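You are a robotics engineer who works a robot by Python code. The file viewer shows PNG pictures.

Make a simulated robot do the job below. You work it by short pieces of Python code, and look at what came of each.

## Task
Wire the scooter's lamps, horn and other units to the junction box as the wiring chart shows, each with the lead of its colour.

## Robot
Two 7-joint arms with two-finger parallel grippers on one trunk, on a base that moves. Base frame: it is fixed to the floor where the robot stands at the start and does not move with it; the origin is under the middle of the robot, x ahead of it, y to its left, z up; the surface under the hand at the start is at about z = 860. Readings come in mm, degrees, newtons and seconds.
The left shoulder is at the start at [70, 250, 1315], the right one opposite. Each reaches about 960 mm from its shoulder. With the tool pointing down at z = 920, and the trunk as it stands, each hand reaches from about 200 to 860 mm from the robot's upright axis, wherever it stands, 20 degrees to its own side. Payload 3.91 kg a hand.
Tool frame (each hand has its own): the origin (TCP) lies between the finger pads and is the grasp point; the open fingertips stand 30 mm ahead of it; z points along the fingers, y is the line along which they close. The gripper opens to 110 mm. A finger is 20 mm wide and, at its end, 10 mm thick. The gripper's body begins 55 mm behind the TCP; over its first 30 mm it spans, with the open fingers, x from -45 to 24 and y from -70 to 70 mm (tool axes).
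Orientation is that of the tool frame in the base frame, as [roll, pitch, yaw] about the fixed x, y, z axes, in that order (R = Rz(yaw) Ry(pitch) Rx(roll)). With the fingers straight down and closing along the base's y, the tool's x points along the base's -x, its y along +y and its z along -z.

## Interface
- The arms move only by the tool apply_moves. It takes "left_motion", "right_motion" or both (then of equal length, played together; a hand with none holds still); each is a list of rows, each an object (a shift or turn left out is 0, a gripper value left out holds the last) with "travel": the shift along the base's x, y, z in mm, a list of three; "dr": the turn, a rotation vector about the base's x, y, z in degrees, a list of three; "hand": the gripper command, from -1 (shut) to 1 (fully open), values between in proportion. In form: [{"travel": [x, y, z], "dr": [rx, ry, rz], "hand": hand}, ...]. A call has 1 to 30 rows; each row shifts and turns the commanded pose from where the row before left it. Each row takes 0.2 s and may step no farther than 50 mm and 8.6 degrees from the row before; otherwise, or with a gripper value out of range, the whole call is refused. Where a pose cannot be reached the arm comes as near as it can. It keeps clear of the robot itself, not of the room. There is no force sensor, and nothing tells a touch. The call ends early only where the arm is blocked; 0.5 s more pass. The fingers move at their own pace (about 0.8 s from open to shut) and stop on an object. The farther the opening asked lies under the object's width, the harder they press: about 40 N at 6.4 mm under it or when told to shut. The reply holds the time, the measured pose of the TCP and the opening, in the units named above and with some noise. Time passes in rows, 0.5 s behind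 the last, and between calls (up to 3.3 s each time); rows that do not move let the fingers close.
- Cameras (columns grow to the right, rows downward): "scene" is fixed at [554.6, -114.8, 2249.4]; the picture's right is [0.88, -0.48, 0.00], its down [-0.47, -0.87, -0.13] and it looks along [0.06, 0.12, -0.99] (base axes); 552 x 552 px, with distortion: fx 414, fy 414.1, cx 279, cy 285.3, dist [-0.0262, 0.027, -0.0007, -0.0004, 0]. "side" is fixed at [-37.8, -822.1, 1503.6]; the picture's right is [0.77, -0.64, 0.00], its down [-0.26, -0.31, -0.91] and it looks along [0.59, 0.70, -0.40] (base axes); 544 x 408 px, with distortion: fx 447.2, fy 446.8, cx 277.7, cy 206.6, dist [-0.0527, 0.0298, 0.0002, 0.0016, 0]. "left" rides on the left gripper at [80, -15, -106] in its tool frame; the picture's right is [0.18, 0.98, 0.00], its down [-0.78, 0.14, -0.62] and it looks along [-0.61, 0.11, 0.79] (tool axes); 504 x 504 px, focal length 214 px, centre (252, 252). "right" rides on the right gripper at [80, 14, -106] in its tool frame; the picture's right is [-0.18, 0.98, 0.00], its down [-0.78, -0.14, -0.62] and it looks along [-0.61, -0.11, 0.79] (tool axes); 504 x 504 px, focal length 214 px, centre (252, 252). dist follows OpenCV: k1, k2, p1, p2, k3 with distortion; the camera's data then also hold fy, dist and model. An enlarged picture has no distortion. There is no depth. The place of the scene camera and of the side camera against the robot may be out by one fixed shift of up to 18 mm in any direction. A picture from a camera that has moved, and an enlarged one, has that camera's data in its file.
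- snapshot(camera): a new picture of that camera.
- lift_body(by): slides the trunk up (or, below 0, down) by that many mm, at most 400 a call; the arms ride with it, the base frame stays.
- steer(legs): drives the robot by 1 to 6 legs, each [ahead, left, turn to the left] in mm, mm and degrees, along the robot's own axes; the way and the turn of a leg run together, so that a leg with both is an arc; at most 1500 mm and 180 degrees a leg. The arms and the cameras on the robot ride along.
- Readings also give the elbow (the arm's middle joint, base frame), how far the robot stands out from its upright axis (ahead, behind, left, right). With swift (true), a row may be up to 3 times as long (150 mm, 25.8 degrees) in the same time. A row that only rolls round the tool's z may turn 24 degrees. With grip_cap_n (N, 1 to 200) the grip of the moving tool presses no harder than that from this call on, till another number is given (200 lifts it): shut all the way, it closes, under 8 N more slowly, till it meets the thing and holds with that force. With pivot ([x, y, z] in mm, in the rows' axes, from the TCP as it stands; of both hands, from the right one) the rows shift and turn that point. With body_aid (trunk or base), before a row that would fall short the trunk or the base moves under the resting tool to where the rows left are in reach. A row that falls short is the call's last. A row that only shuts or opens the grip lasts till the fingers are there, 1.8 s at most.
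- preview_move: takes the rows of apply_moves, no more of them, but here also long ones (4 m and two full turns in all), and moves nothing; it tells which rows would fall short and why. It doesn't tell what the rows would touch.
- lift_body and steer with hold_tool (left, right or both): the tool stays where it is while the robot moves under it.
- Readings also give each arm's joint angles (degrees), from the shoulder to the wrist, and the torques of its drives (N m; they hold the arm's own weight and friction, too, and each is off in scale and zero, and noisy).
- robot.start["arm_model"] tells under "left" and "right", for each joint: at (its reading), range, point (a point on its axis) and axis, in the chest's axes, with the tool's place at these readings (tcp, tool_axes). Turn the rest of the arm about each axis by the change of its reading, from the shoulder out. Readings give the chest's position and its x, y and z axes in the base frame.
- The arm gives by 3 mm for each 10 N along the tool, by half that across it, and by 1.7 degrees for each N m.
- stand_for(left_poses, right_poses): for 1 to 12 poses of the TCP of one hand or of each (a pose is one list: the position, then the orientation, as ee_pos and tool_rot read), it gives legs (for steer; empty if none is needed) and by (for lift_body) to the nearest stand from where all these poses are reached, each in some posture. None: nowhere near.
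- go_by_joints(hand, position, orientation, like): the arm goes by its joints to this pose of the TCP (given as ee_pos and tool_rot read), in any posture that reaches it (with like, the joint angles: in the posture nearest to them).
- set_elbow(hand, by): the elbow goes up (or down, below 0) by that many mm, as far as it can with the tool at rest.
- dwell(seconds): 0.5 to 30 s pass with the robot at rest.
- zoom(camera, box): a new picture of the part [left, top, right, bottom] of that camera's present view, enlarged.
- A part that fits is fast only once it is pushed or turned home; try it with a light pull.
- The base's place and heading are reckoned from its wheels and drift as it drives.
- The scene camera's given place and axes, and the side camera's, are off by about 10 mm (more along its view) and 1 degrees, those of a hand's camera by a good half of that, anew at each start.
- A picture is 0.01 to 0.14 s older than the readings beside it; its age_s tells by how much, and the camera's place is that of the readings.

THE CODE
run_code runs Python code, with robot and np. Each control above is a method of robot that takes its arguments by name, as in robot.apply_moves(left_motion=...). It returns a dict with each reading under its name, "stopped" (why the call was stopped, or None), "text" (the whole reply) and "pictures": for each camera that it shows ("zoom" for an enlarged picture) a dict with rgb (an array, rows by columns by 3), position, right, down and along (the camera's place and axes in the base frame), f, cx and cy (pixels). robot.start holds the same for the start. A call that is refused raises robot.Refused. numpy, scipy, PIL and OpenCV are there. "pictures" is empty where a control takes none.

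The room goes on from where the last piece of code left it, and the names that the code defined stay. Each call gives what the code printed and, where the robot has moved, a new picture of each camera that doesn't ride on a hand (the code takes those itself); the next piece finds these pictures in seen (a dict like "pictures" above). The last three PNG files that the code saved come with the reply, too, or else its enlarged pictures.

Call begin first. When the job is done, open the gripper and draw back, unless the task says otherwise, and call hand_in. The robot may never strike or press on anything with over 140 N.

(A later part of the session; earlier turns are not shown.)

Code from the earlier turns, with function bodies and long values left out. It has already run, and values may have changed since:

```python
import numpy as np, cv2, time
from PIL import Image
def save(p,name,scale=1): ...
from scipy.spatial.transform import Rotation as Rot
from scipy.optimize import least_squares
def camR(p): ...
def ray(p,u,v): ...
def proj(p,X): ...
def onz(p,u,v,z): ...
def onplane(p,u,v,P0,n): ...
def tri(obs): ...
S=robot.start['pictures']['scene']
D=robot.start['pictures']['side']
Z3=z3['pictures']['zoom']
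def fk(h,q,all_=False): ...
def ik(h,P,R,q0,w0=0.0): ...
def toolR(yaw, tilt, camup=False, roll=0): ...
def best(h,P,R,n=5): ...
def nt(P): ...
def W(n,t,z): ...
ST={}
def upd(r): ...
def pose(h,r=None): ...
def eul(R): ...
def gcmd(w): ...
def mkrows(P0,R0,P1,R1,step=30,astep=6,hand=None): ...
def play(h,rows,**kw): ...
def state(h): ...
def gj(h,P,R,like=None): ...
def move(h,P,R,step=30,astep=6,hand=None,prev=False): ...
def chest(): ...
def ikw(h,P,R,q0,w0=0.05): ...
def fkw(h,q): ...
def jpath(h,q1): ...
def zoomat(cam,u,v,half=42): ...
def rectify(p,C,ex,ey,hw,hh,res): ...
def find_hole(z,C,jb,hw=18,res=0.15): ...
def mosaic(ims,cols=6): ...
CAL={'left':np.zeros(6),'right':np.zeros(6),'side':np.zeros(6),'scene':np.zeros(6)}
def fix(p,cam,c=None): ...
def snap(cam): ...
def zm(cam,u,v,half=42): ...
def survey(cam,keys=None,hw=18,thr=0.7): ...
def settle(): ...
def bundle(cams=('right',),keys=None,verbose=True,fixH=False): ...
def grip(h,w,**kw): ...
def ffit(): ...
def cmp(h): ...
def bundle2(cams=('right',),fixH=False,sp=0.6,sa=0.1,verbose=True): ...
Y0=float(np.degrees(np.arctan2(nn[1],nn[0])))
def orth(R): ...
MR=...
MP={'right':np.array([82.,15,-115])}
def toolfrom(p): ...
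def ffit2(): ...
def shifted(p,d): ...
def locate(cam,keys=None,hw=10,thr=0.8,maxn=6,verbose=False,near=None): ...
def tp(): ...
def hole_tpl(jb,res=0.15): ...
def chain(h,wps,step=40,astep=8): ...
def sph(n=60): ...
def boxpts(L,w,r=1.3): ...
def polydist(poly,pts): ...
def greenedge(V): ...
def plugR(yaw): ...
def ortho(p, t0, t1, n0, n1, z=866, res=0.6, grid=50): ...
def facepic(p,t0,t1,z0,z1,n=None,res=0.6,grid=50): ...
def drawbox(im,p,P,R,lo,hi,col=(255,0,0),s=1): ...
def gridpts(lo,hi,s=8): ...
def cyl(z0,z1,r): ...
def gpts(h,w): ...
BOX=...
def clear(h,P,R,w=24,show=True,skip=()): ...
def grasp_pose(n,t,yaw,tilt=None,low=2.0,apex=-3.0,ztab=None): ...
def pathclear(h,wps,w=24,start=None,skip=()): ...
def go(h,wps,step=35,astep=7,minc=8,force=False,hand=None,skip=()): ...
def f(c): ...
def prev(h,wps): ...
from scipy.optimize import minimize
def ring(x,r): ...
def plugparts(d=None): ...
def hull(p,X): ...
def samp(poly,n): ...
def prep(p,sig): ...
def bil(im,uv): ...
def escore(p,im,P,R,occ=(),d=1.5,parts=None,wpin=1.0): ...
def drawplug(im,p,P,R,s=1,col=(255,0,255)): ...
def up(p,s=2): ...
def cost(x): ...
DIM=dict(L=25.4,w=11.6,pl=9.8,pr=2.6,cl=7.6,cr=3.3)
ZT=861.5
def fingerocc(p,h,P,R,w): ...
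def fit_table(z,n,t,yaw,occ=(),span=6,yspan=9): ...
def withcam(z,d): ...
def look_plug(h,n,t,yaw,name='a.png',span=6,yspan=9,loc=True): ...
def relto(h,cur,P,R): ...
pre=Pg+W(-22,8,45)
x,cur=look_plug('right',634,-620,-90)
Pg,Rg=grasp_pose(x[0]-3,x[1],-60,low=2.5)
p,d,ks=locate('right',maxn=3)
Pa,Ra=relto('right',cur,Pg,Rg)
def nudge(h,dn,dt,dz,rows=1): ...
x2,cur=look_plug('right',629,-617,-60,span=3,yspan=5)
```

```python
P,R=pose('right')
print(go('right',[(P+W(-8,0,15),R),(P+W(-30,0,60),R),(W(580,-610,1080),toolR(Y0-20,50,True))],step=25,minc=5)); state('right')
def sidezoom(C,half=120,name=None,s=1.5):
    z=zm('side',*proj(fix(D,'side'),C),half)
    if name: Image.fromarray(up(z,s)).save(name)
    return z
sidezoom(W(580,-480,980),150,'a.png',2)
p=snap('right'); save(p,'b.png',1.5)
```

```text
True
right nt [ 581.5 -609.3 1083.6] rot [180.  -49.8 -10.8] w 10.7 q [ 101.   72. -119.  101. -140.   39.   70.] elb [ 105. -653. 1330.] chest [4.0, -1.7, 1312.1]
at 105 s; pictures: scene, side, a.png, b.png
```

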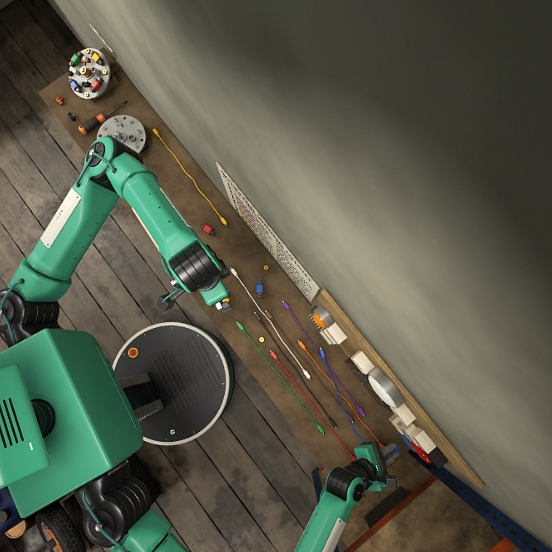

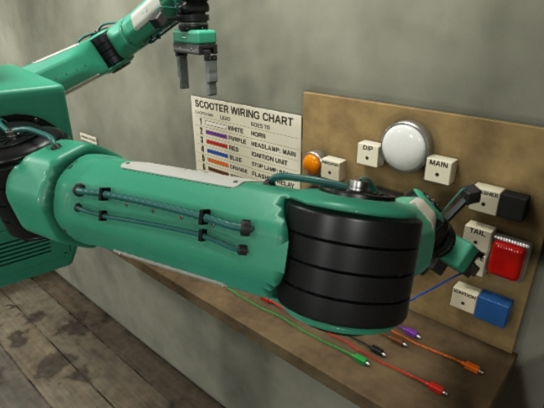

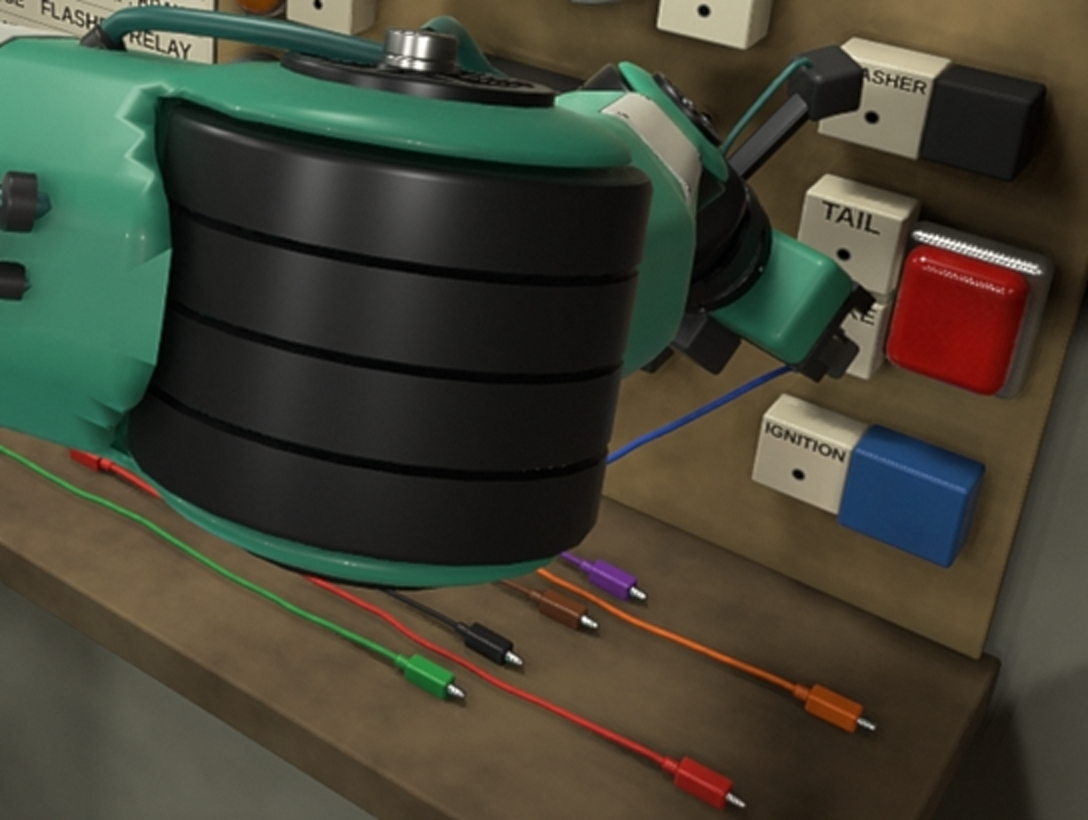

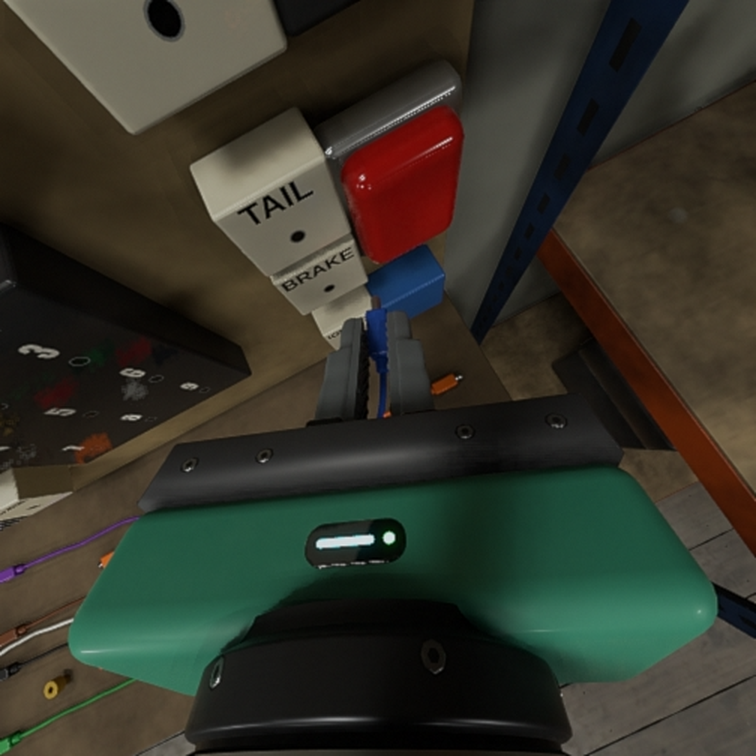

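```python
PL=W(480,-60,1090); RL=toolR(Y0-65,85,True)
ch=np.array(ST['chest position'])
for m,q in best('left',PL-ch,RL,8): print(round(m),q.round(0),nt(fk('left',q,True)[2][3]+ch).round(0))
P,R=pose('left')
R1=toolR(Y0-65,0,True)
print(prev('left',[(P,R1)])); print(prev('left',[(P,R1),(W(480,-30,1250),toolR(Y0-65,50,True)),(PL,RL)]))
```

```text
17 [ -2.   5. -16. 127.  53. -53. 142.] [121. 260. 913.]
17 [ -2.   5. -16. 127.  53. -53. 142.] [121. 260. 913.]
17 [ 51.  48. -84. 127. -28. -23. -95.] [ 372.  480. 1136.]
17 [ 51.  48. -84. 127. -28. -23. -95.] [ 372.  480. 1136.]
17 [ 51.  48. -84. 127. -28. -23. -95.] [ 372.  480. 1136.]
17 [ 51.  48. -84. 127. -28. -23. -95.] [ 372.  480. 1136.]
17 [ 51.  48. -84. 127. -28. -23. -95.] [ 372.  480. 1136.]
17 [   3.   16.  -24.  127. -129.   42.  -27.] [162. 333. 928.]
every row is in reach
every row is in reach
at 105 s; pictures: scene, side
```

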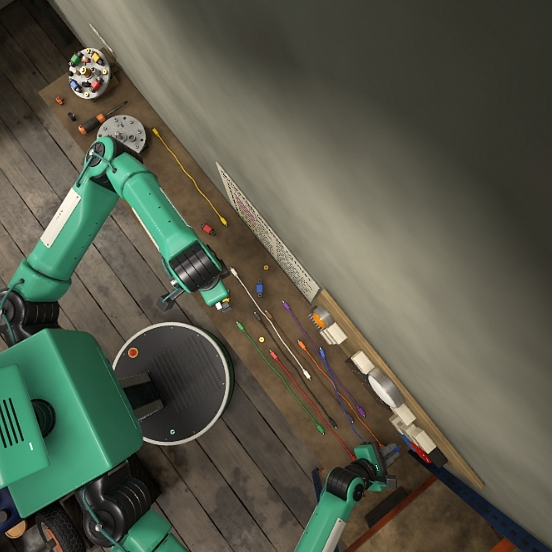

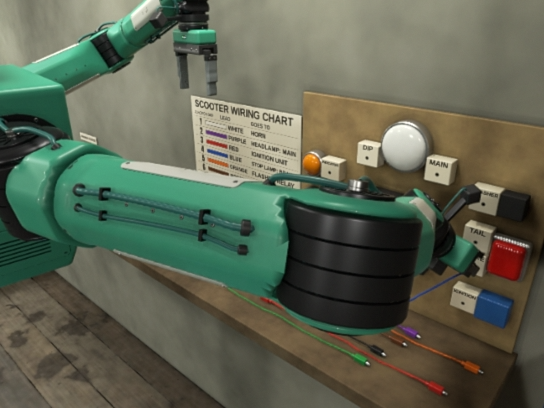

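```python
print(go('left',[(P,R1)])); state('left')
print(go('left',[(W(480,-30,1250),toolR(Y0-65,50,True)),(PL,RL)])); state('left')
p,ims=survey('left',hw=25,thr=0.85); save(p,'a.png',2); Image.fromarray(mosaic(ims)).save('b.png')
```

```text
True
left nt [ 500.     2.5 1357.7] rot [-179.7    0.   -55.9] w 110.0 q [126.  30. -98. 104. -58.  93.  17.] elb [ 424.  367. 1520.] chest [5.4, -1.6, 1308.8]
err [ 1.6  1.8 -3.7]
True
left nt [ 481.6  -58.2 1086.3] rot [177.9 -84.7 -53.9] w 110.0 q [  26.   42.  -55.  128. -164.   20.   30.] elb [ 293.  464. 1037.] chest [3.6, -0.0, 1310.7]
view 14 left 14 holes; mean off [-0.   -7.89 -1.11] sd [0.   1.98 1.12]
at 114 s; pictures: scene, side, a.png, b.png
```

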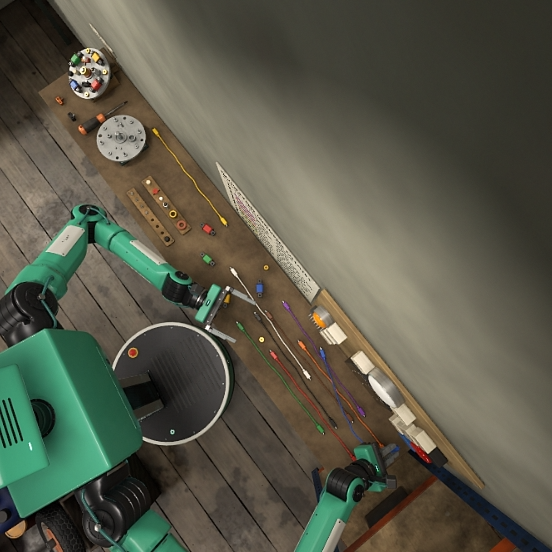

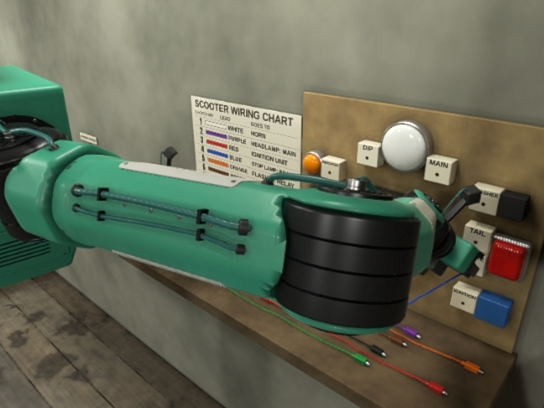

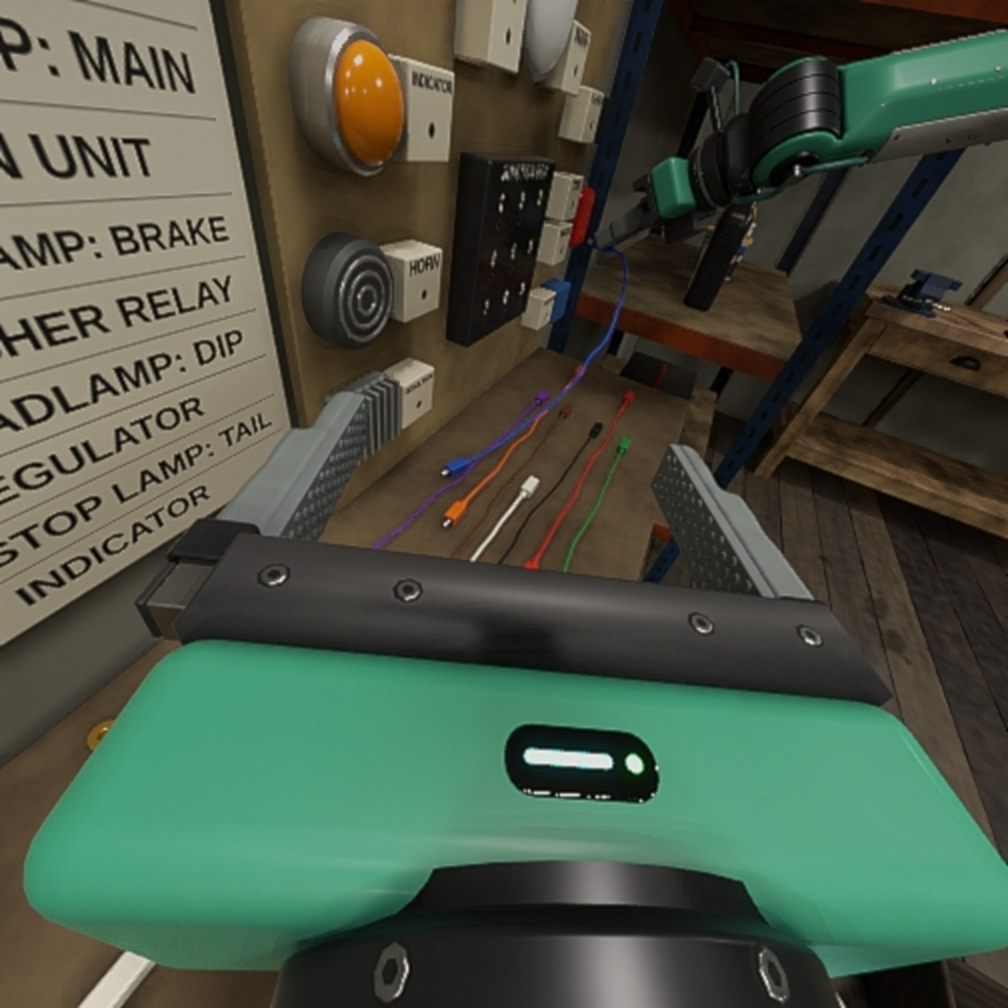

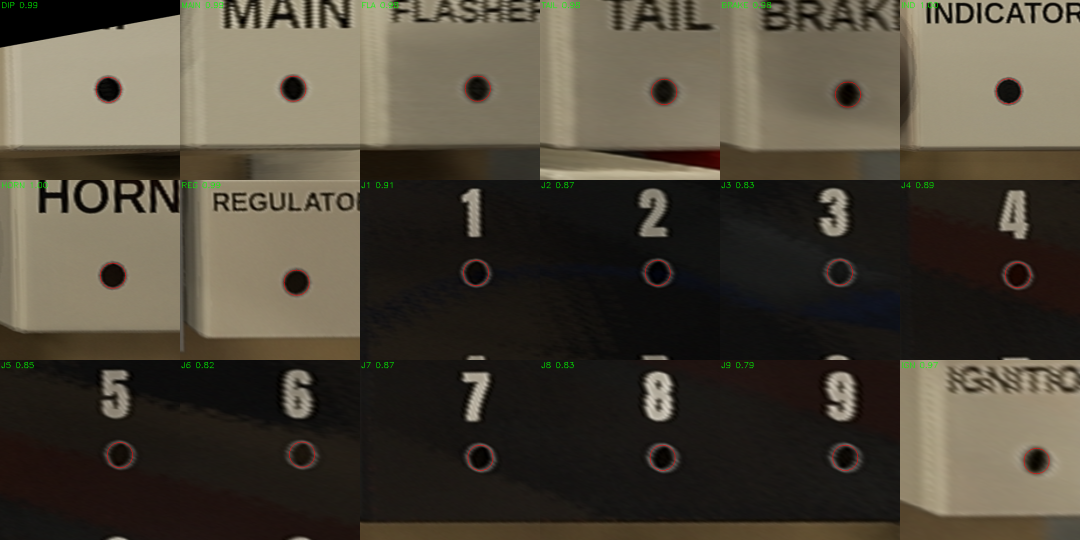

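```python
c,_=bundle2(('left',),fixH=True,verbose=False); CAL.update(c); print(c)
for P,R in [(W(530,-190,1100),toolR(Y0-40,88,True)),(W(540,-170,1000),toolR(Y0-55,80,True,-30)),(W(530,-150,1150),toolR(Y0-60,80,True,20))]:
    if go('left',[(P,R)]): state('left'); p,ims=survey('left',hw=10,thr=0.8)
c,_=bundle2(('left',),fixH=True); CAL.update(c)
go('left',[(W(520,-100,1060),toolR(Y0-70,85,True))])
MR['left']=orth(np.array([[17.8,98.4,-0.1],[-77.6,13.95,-61.5],[-60.5,11.05,78.85]]).T)@Rot.from_rotvec(np.radians(CAL['left'][3:])).as_matrix()
MP['left']=np.array([80,-15,-106.])+MR['left']@CAL['left'][:3]
FZL={}
for w in (110,40):
    grip('left',w); p=snap('left'); P,R=toolfrom(p); ww=ST['left_gripper_width']
    for s in (1,-1):
        u,v=proj(p,P+R@[5,s*ww/2,22]); z=zm('left',u,v,42); FZL[w,s]=(z,ww)
        print(w,s,proj(z,P+R@[9.64,s*(ww/2+.7),30.1]),proj(z,P+R@[-9.64,s*(ww/2+.7),29.9]))
Image.fromarray(mosaic([FZL[k][0]['rgb'] for k in FZL],2)).save('a.png')
```

```text
{'left': array([-2.4 ,  1.26, -1.18,  0.07, -0.24,  0.25])}
PREVIEW left hand would fall short: row 4, 5 (row 4: the arm would meet the robot's body; short by 16.0 mm and 3.0 degrees; another posture of the arm reaches the last pose; with body_aid the robot looks for a place from which the rows are in reach)
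left nt [ 538.2 -173.1  999.3] rot [106.4 -58.5  25.3] w 110.0 q [  14.   11.  -41.  106. -150.   27.   20.] elb [227. 280. 930.] chest [3.9, -2.6, 1309.9]
view 15 left 12 holes; mean off [-0.    3.35  0.9 ] sd [0.   1.18 0.82]
err [-4.   2.9  2.2]
left nt [ 526.  -147.1 1152.2] rot [-115.4  -67.6 -113.6] w 110.0 q [  29.   17.  -45.  123. -163.   48.   -2.] elb [322. 305. 978.] chest [4.1, -2.1, 1310.0]
view 16 left 18 holes; mean off [ 0.    2.07 -0.82] sd [0.   0.85 0.61]
cal [[-2.5   1.72 -2.08  0.06 -0.19  0.24]] sd [0.41 0.43 0.44 0.06 0.06 0.06] rms 0.05922207362350139 max 0.14859023462395615
[[ 0.4  -0.82 -0.23  0.02 -0.04  0.03]
 [-0.56  0.26 -0.99 -0.01  0.02 -0.07]
 [-0.58 -0.13  1.48 -0.05 -0.01  0.01]]
110 1 [252.3 185.2] [195.07 309.71]
110 -1 [263.11 184.52] [267.59 328.8 ]
40 1 [261.64 184.  ] [221.87 314.27]
40 -1 [254.35 184.56] [237.32 322.13]
at 120 s; pictures: scene, side, a.png
```

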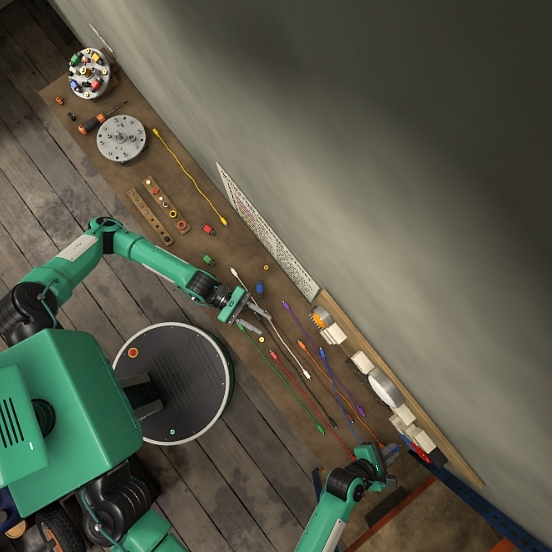

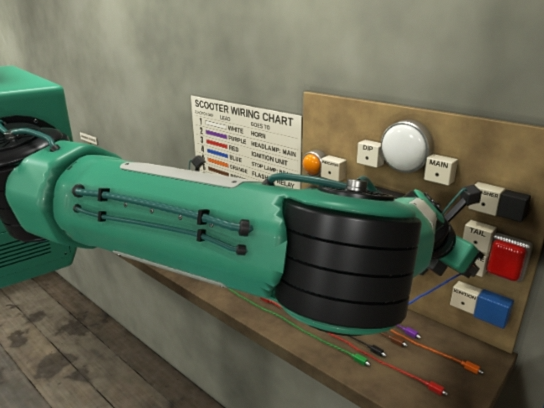

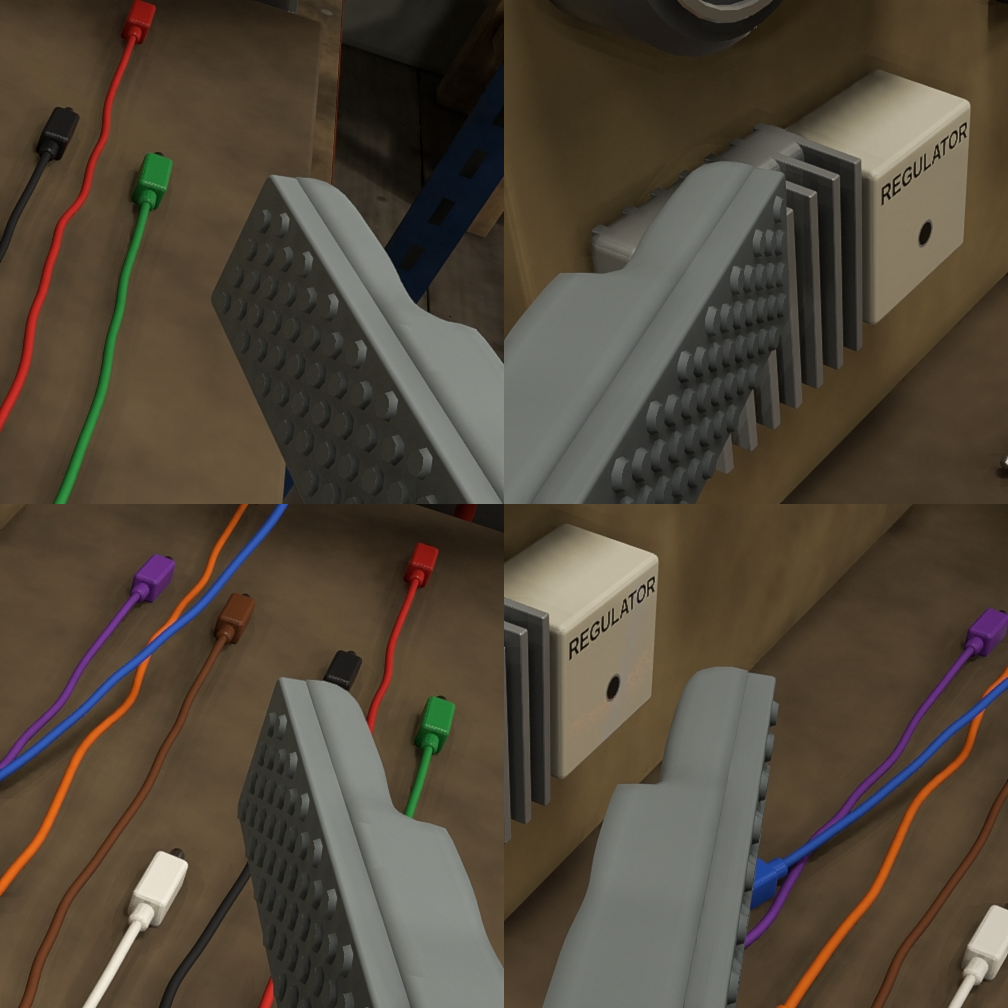

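```python
fo=[((110,1),1,(271,176)),((110,1),-1,(211,299)),((110,-1),1,(280,170)),((40,1),1,(280,173)),((40,1),-1,(238,314)),((40,-1),1,(271,171))]
def f(x):
    res=[]
    for key,sx,uv in fo:
        z,ww=FZL[key]; P,R=toolfrom(z); res+=list(proj(z,P+R@(np.array([9.64*sx,key[1]*(ww/2+.7),30+.17*sx])+x))-uv)
    return res
s=least_squares(f,np.zeros(3)); print(s.x,np.round(s.fun,1)); MP['left']=MP['left']-s.x; print(MP)
grip('left',0)
go('left',[(W(520,-80,1130),toolR(Y0-75,88,True))]); state('left')
Ri=toolR(Y0,50,True)
print(go('right',[(W(590,-560,1200),Ri),(W(590,-500,1330),Ri)],step=20)); state('right')
p=snap('left'); save(p,'a.png',2)
```

```text
[1.69 1.78 0.05] [-0.  -0.8  1.5  2.5 -1.3  3.  -0.5  0.5  0.4 -8.3  0.1  2.5]
{'right': array([  83.01,   15.07, -115.14]), 'left': array([  77.8 ,  -19.23, -108.75])}
left nt [ 520.4  -80.8 1130.3] rot [175.9 -87.9 -61.8] w 0.2 q [  38.   41.  -58.  120. -119.   14.   -6.] elb [ 350.  451. 1069.] chest [5.8, -1.4, 1309.2]
err [-1.   1.4 -4.2]
True
right nt [ 589.  -498.6 1325.8] rot [-179.5  -50.     8.6] w 10.7 q [ 127.   69. -113.  106. -100.   53.   34.] elb [ 104. -641. 1398.] chest [5.2, -1.2, 1308.0]
at 126 s; pictures: scene, side, a.png
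```

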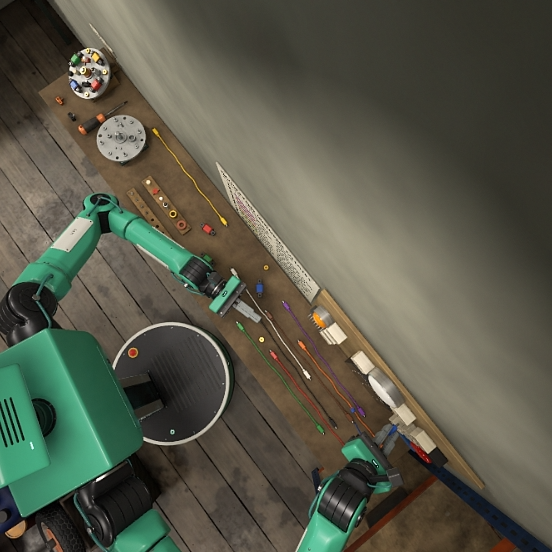

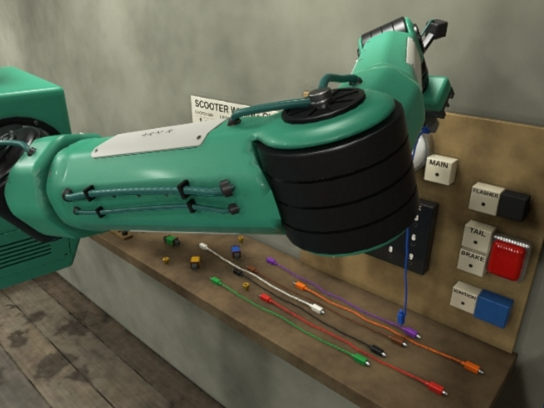

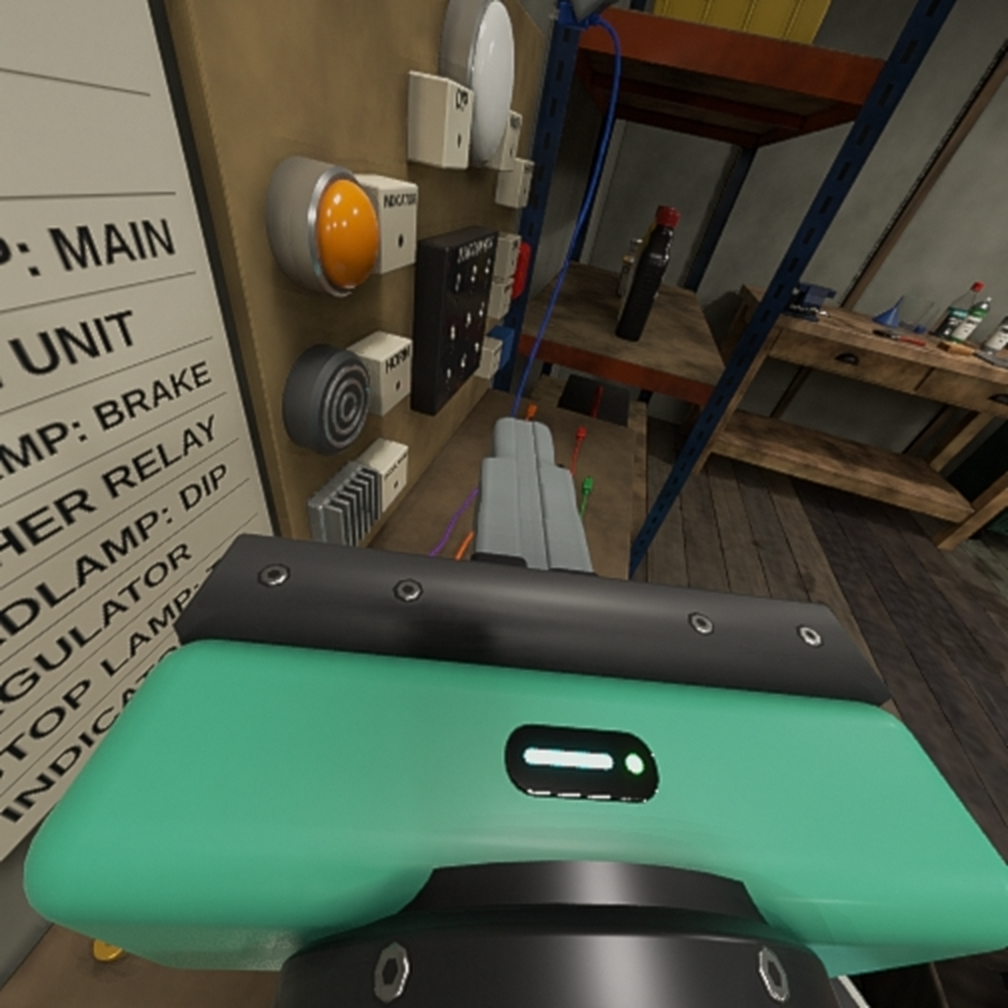

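```python
go('right',[(W(520,-420,1330),Ri)],step=15); upd(robot.dwell(seconds=2)); state('right')
pl=snap('left'); sd=snap('side'); sc=snap('scene'); save(pl,'a.png',2); save(sd,'b.png',2)
```

```text
right nt [ 519.8 -421.5 1328.6] rot [179.4 -49.9   9.5] w 10.7 q [ 130.   72. -112.  123. -107.   61.   48.] elb [  85. -644. 1398.] chest [3.5, -2.1, 1313.5]
at 134 s; pictures: scene, side, a.png, b.png
```

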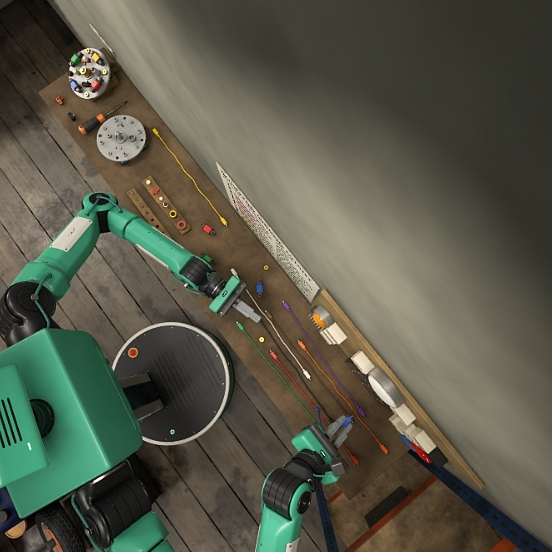

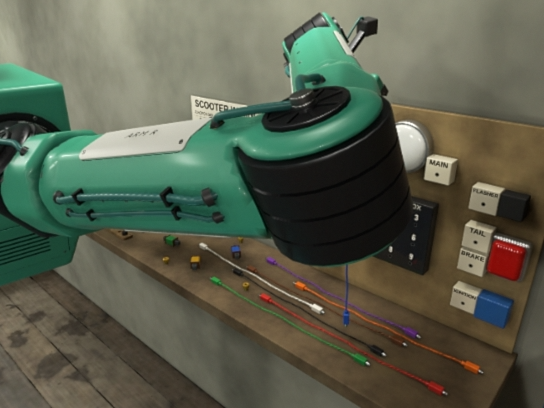

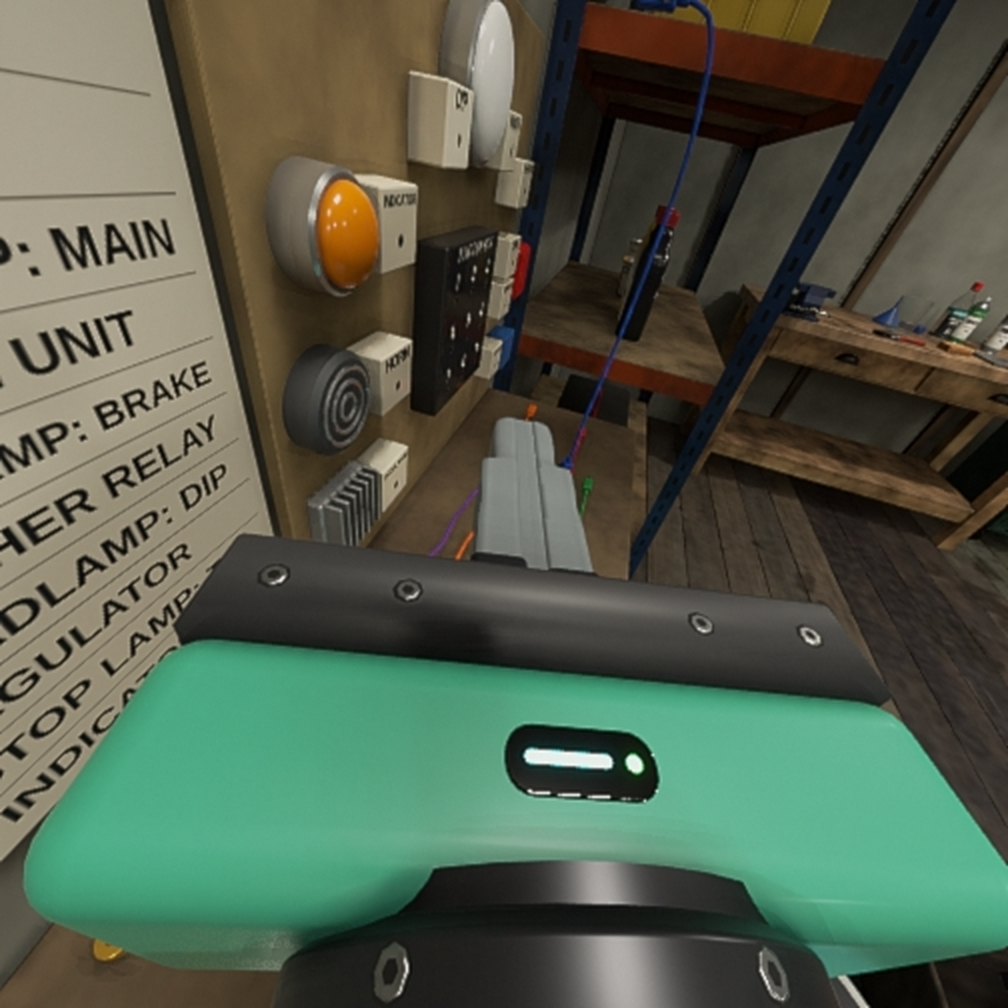

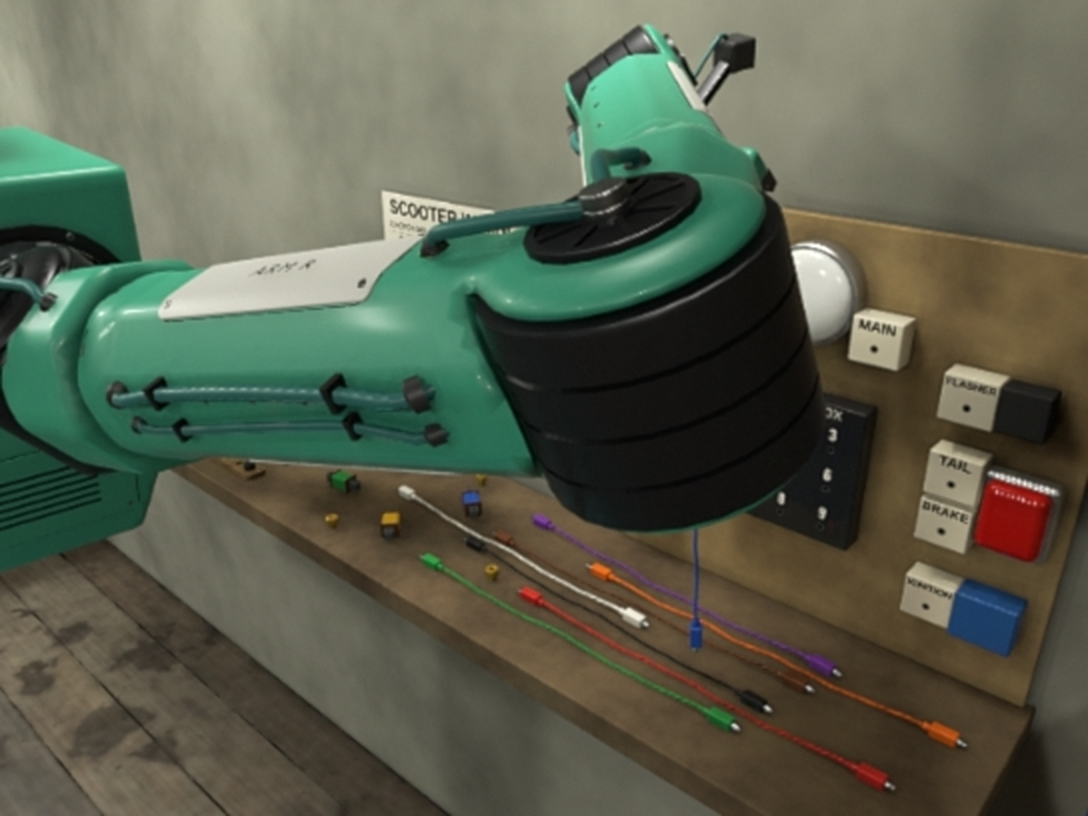

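```python
X,e=tri([(sd,696/2,635/2),(pl,563/2,476/2)]); P,R=pose('right'); print(nt(X),e,nt(X-P))
GP=np.array([-10,0,30.])+toolR(0,50,True).T@np.array([3,0,5.8-2.5])   # nominal plug centre in tool
print(GP, nt(P+R@GP))
def heldpose(C,yaw,tilt=50,gp=None):
    R=toolR(Y0+yaw,tilt,True); return C-R@(GP if gp is None else gp),R
def laypath(n,tL,tR,hang=52,yaw0_=0,top=1312):
    # the point from which the cable hangs follows the lane
    wps=[]; 
    for (t,z,yaw) in [(tL,top,yaw0_),(tL-12,top-35,yaw0_),(tL-70,top-70,yaw0_),(tL-200,top-180,yaw0_*0.5),(tL-300,top-290,-20),(tL-345,top-350,-55),(tL-370,top-400,-85)]:
        ax=plugR(yaw)[:,0]; wps.append(heldpose(W(n,t,z)+ax*hang,yaw))
    return wps
wps=laypath(444,-250,-690)
for P,R in wps: print(nt(P))
print(prev('right',wps[:4])); print(prev('right',wps)); print(pathclear('right',wps,11))
```

```text
[ 502.59 -428.01  913.33] [2.89 2.89] [ -17.21   -6.56 -415.27]
[-5.54  0.   30.18] [ 539.32 -421.66 1304.92]
[ 476.45 -250.   1335.64]
[ 476.45 -262.   1300.64]
[ 476.45 -320.   1265.64]
[ 476.45 -450.   1155.64]
[ 474.49 -561.1  1045.64]
[ 462.61 -621.58  985.64]
[ 446.83 -652.32  935.64]
every row is in reach
every row is in reach
{'fing': (84.2, 'lamp'), 'body': (74.2, 'table'), 'wrist': (110.6, 'table'), 'cam': (148.5, 'rack')}
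at 135 s; pictures: scene, side
```

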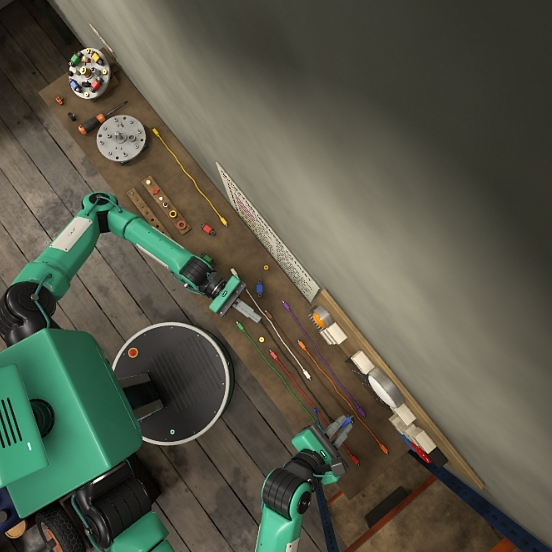

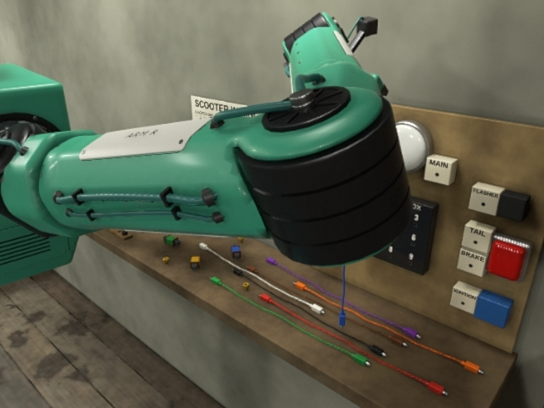

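```python
def smooth(h,P,R,n=18):
    P0,R0=pose(h); d=P-P0; rv=np.degrees(Rot.from_matrix(R@R0.T).as_rotvec())
    w=np.convolve(np.ones(n-5),np.ones(6)); w/=w.sum()
    wc=pathclear(h,[(P,R)],ST[h+'_gripper_width'])
    if min(v[0] for v in wc.values())<8: print('NOT CLEAR',wc); return False
    rows=[{'travel':[float(v) for v in d*a],'dr':[float(v) for v in rv*a]} for a in w]
    t=robot.preview_move(**{h+'_motion':rows})['text']
    if 'every row' not in t: print('PREVIEW',t); return False
    return play(h,rows)['stopped'] is None
def laypath(n,tL,hang=42,top=1296):
    wps=[]
    for (t,z,yaw) in [(tL,top,0),(tL-4,1274,0),(tL-70,1245,0),(tL-200,1135,0),(tL-300,1030,-20),(tL-350,965,-55),(tL-380,912,-85)]:
        ax=plugR(yaw)[:,0]; wps.append(heldpose(W(n,t,z)+ax*hang,yaw))
    return wps
wps=laypath(444,-255)
print(smooth('right',*wps[0],n=23)); upd(robot.dwell(seconds=4)); state('right')
sd=snap('side'); sc=snap('scene'); 
go('right',wps[1:3],step=12); state('right')
sidezoom(W(470,-300,880),90,'a.png',2)
```

```text
True
right nt [ 466.1 -253.8 1322.7] rot [179.8 -50.3   9.6] w 10.7 q [ 131.   53. -107.  138. -112.   71.   82.] elb [ 174. -593. 1476.] chest [3.6, -1.4, 1313.9]
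right nt [ 467.5 -326.1 1270.4] rot [-179.6  -49.9    8.8] w 10.7 q [ 126.   66. -113.  139. -121.   65.   73.] elb [ 119. -634. 1410.] chest [3.9, 0.3, 1314.7]
at 147 s; pictures: scene, side, a.png
```

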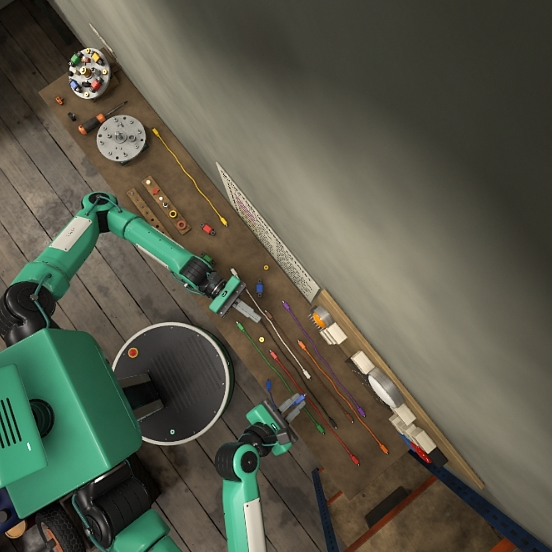

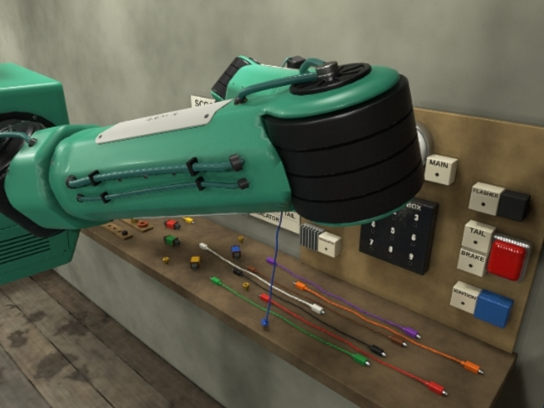

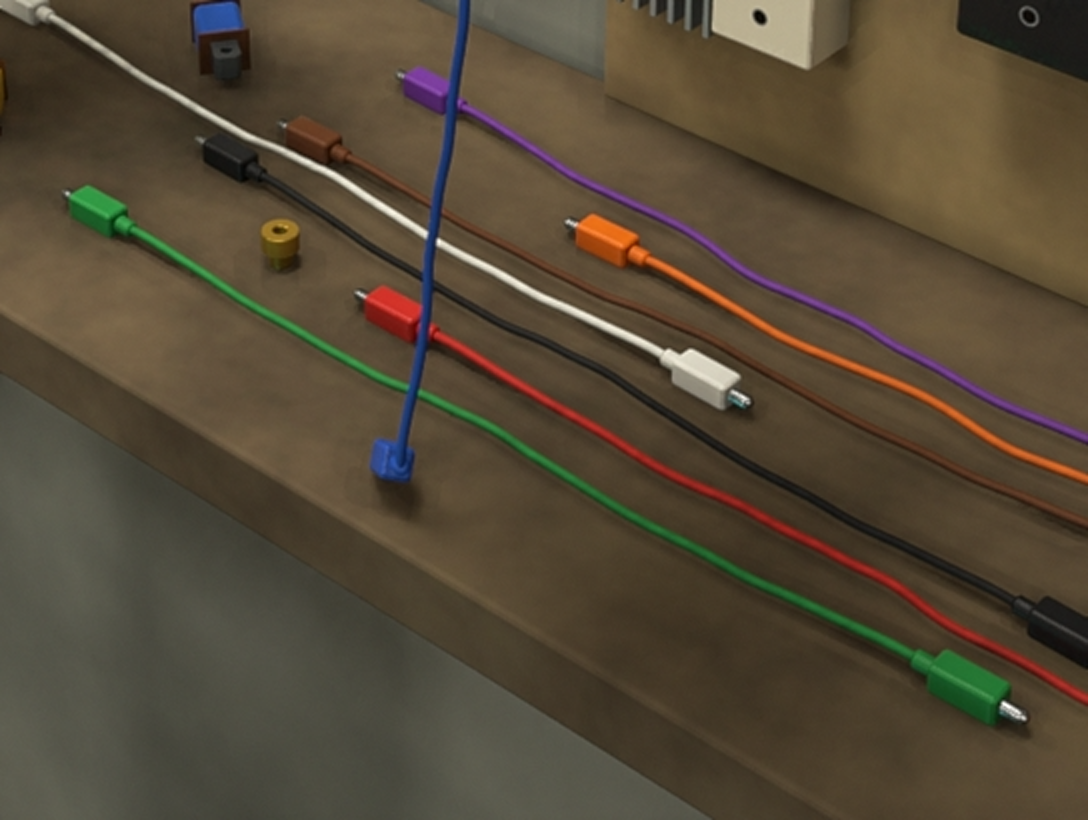

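```python
print(go('right',wps[3:],step=22)); state('right')
pl=snap('left'); sc=snap('scene')
def scenezoom(C,half=100):
    return zm('scene',*proj(fix(S,'scene'),C),half)
# calibrate the scene camera on the known plug places
known={(216,280):None}
pts=[((49,183),(464,-62)),((240,428),(465,-487)),((323,503),(492,-633)),((396,426),(633,-617)),((128,251),(493,-206)),((208,297),(541,-326)),((34,53),(560,99)),((393,477),(587,-665)),((157,133),(628,-104))]
def f(c):
    q=fix(Z3,'scene',c); return np.r_[np.ravel([proj(q,W(*b,868))-a for a,b in pts]),c/[10,10,15,1,1,1]]
s=least_squares(f,np.zeros(6)); CAL['scene']=s.x; print(s.x,np.abs(s.fun[:-6]).max())
def overview(name='a.png',t0=-30,t1=-745,n0=385,n1=690):
    a=scenezoom(W(540,-220,866),62); b=scenezoom(W(540,-560,866),62); m=scenezoom(W(540,-390,866),62)
    A=ortho(a,t0,t1,n0,n1); B=ortho(b,t0,t1,n0,n1); M=ortho(m,t0,t1,n0,n1)
    w=A.shape[1]; A[:,int(w*.37):]=M[:,int(w*.37):]; A[:,int(w*.62):]=B[:,int(w*.62):]
    Image.fromarray(A).save(name)
overview(); save(pl,'b.png',1.5)
```

```text
True
right nt [ 445.4 -654.2  933.9] rot [179.8 -50.2 -76. ] w 10.7 q [  81.   64. -118.   98. -146.   84.  131.] elb [ 155. -636. 1272.] chest [4.5, -2.1, 1311.7]
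[  0.5   -3.55 -16.5    0.84  -0.19   0.85] 1.004589778217536
at 153 s; pictures: scene, side, a.png, b.png
```

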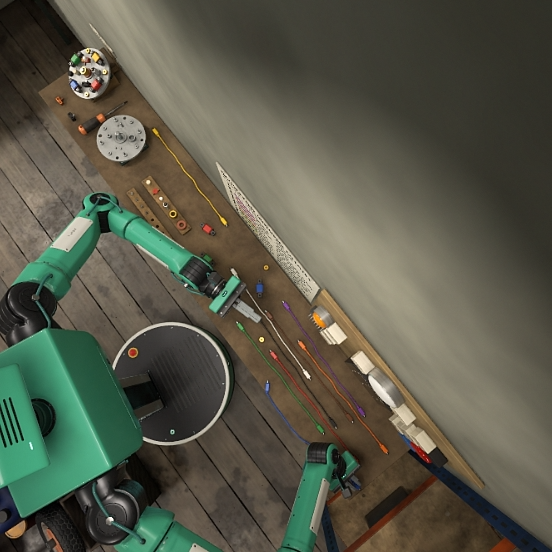

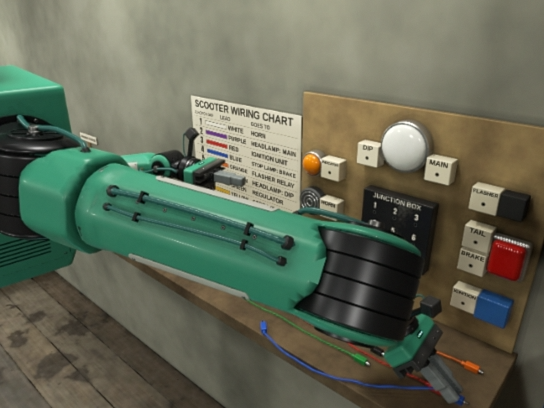

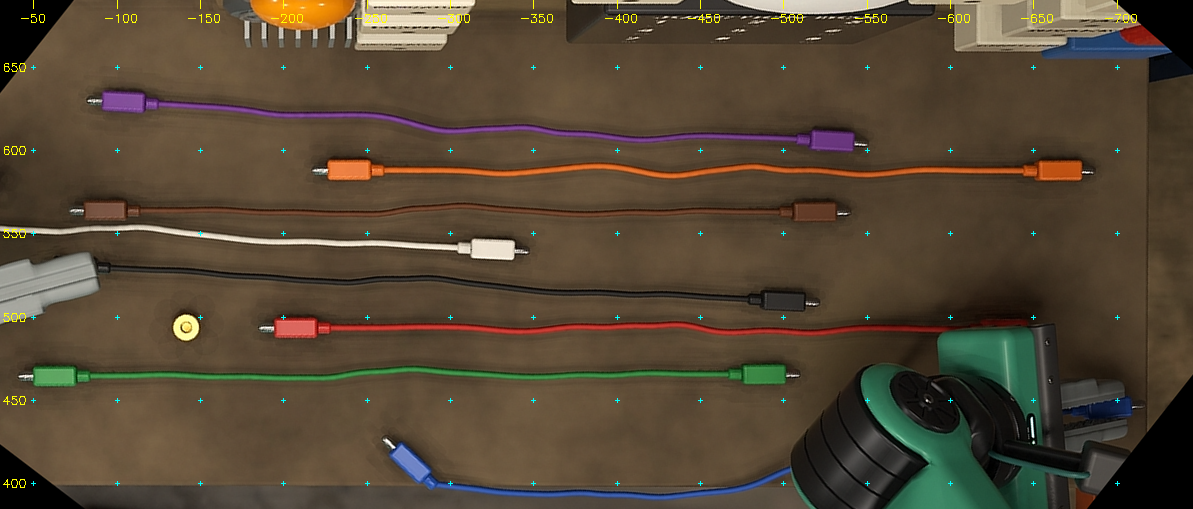

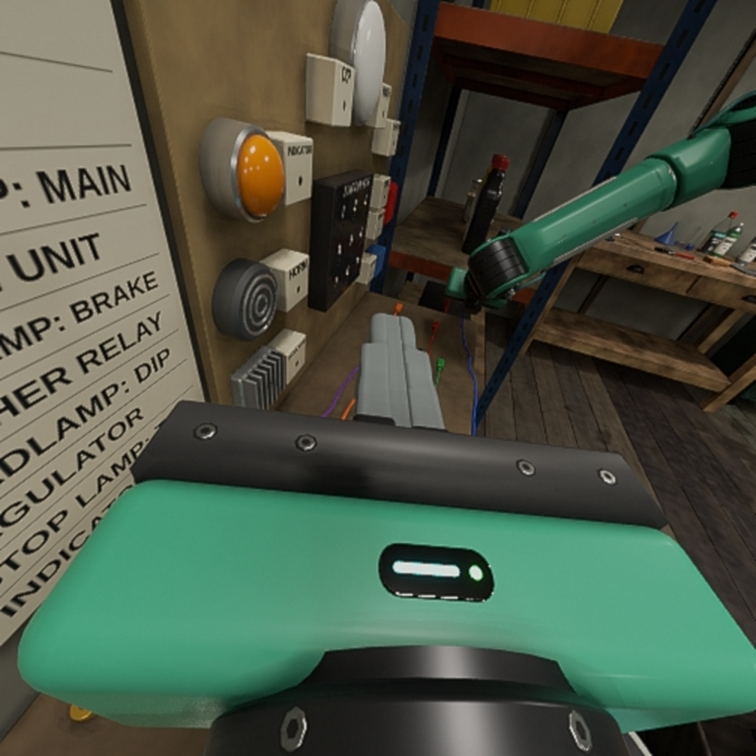

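```python
BOX['table']=((399,-718,700),(700,1030,861))
def lane_wp(n,t,z,yaw,hang): return heldpose(W(n,t,z)+plugR(yaw)[:,0]*hang,yaw)
up_=[lane_wp(455,-600,970,-55,80),lane_wp(455,-545,1040,-20,90),lane_wp(455,-440,1150,0,85),lane_wp(450,-310,1260,0,60),lane_wp(445,-270,1300,0,42)]
print(go('right',up_,step=22)); state('right')
def laypath(n,tL,tR=-688):
    a=[(tL,1294,0,42),(tL-4,1273,0,46),(tL-80,1245,0,62),(tL-150,1205,0,75),(-480,1105,0,85),(-560,1025,-20,85),(-590,960,-55,70)]
    return [lane_wp(n,*b) for b in a]+[heldpose(W(n,tR+35,905),-85),heldpose(W(n,tR,875),-90)]
wps=laypath(442,-200)
print(prev('right',wps)); print(pathclear('right',wps,11)); 
go('left',[(W(520,20,1130),toolR(Y0-75,88,True))]); state('left')
```

```text
True
right nt [ 468.1 -270.7 1325.1] rot [180.  -49.9   9.4] w 10.7 q [ 125.   57. -100.  137. -111.   74.   76.] elb [ 166. -609. 1445.] chest [4.0, 0.4, 1310.6]
every row is in reach
{'fing': (97.1, 'rack'), 'body': (36.2, 'table'), 'wrist': (72.6, 'table'), 'cam': (129.0, 'lamp')}
left nt [ 518.6   18.1 1131.8] rot [-178.8  -88.1  -67.4] w 0.2 q [  68.   62.  -95.  124. -116.  -12.    3.] elb [ 355.  544. 1234.] chest [3.6, -1.1, 1310.2]
at 162 s; pictures: scene, side
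```

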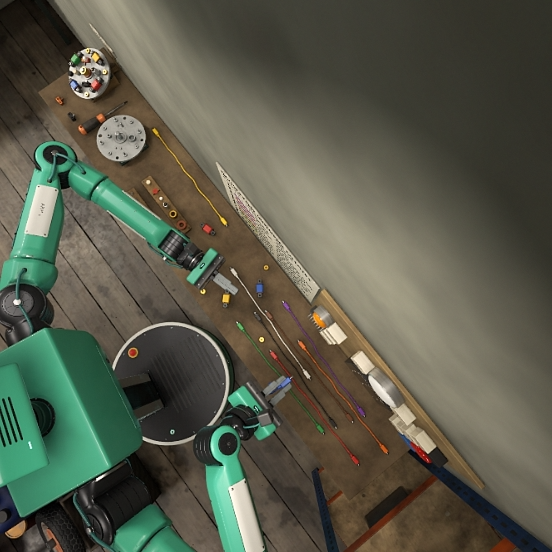

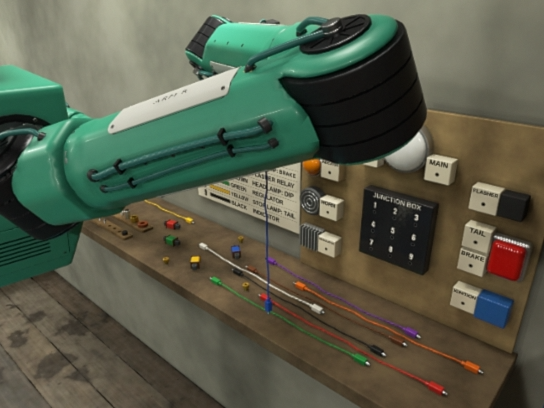

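```python
print(smooth('right',*wps[0],n=12)); upd(robot.dwell(seconds=3))
print(go('right',wps[1:4],step=14)); sidezoom(W(470,-300,880),90,'b.png',1.5)
print(go('right',wps[4:],step=22)); state('right')
overview()
```

```text
True
err [ 1.4 -1.  -4.5]
True
err [-2.6  3.6  1.9]
True
right nt [ 439.4 -664.8  900.5] rot [179.6 -50.3 -80.3] w 10.7 q [  79.   61. -120.   92. -143.   82.  136.] elb [ 172. -628. 1265.] chest [5.1, -1.1, 1310.0]
at 177 s; pictures: scene, side, b.png, a.png
```

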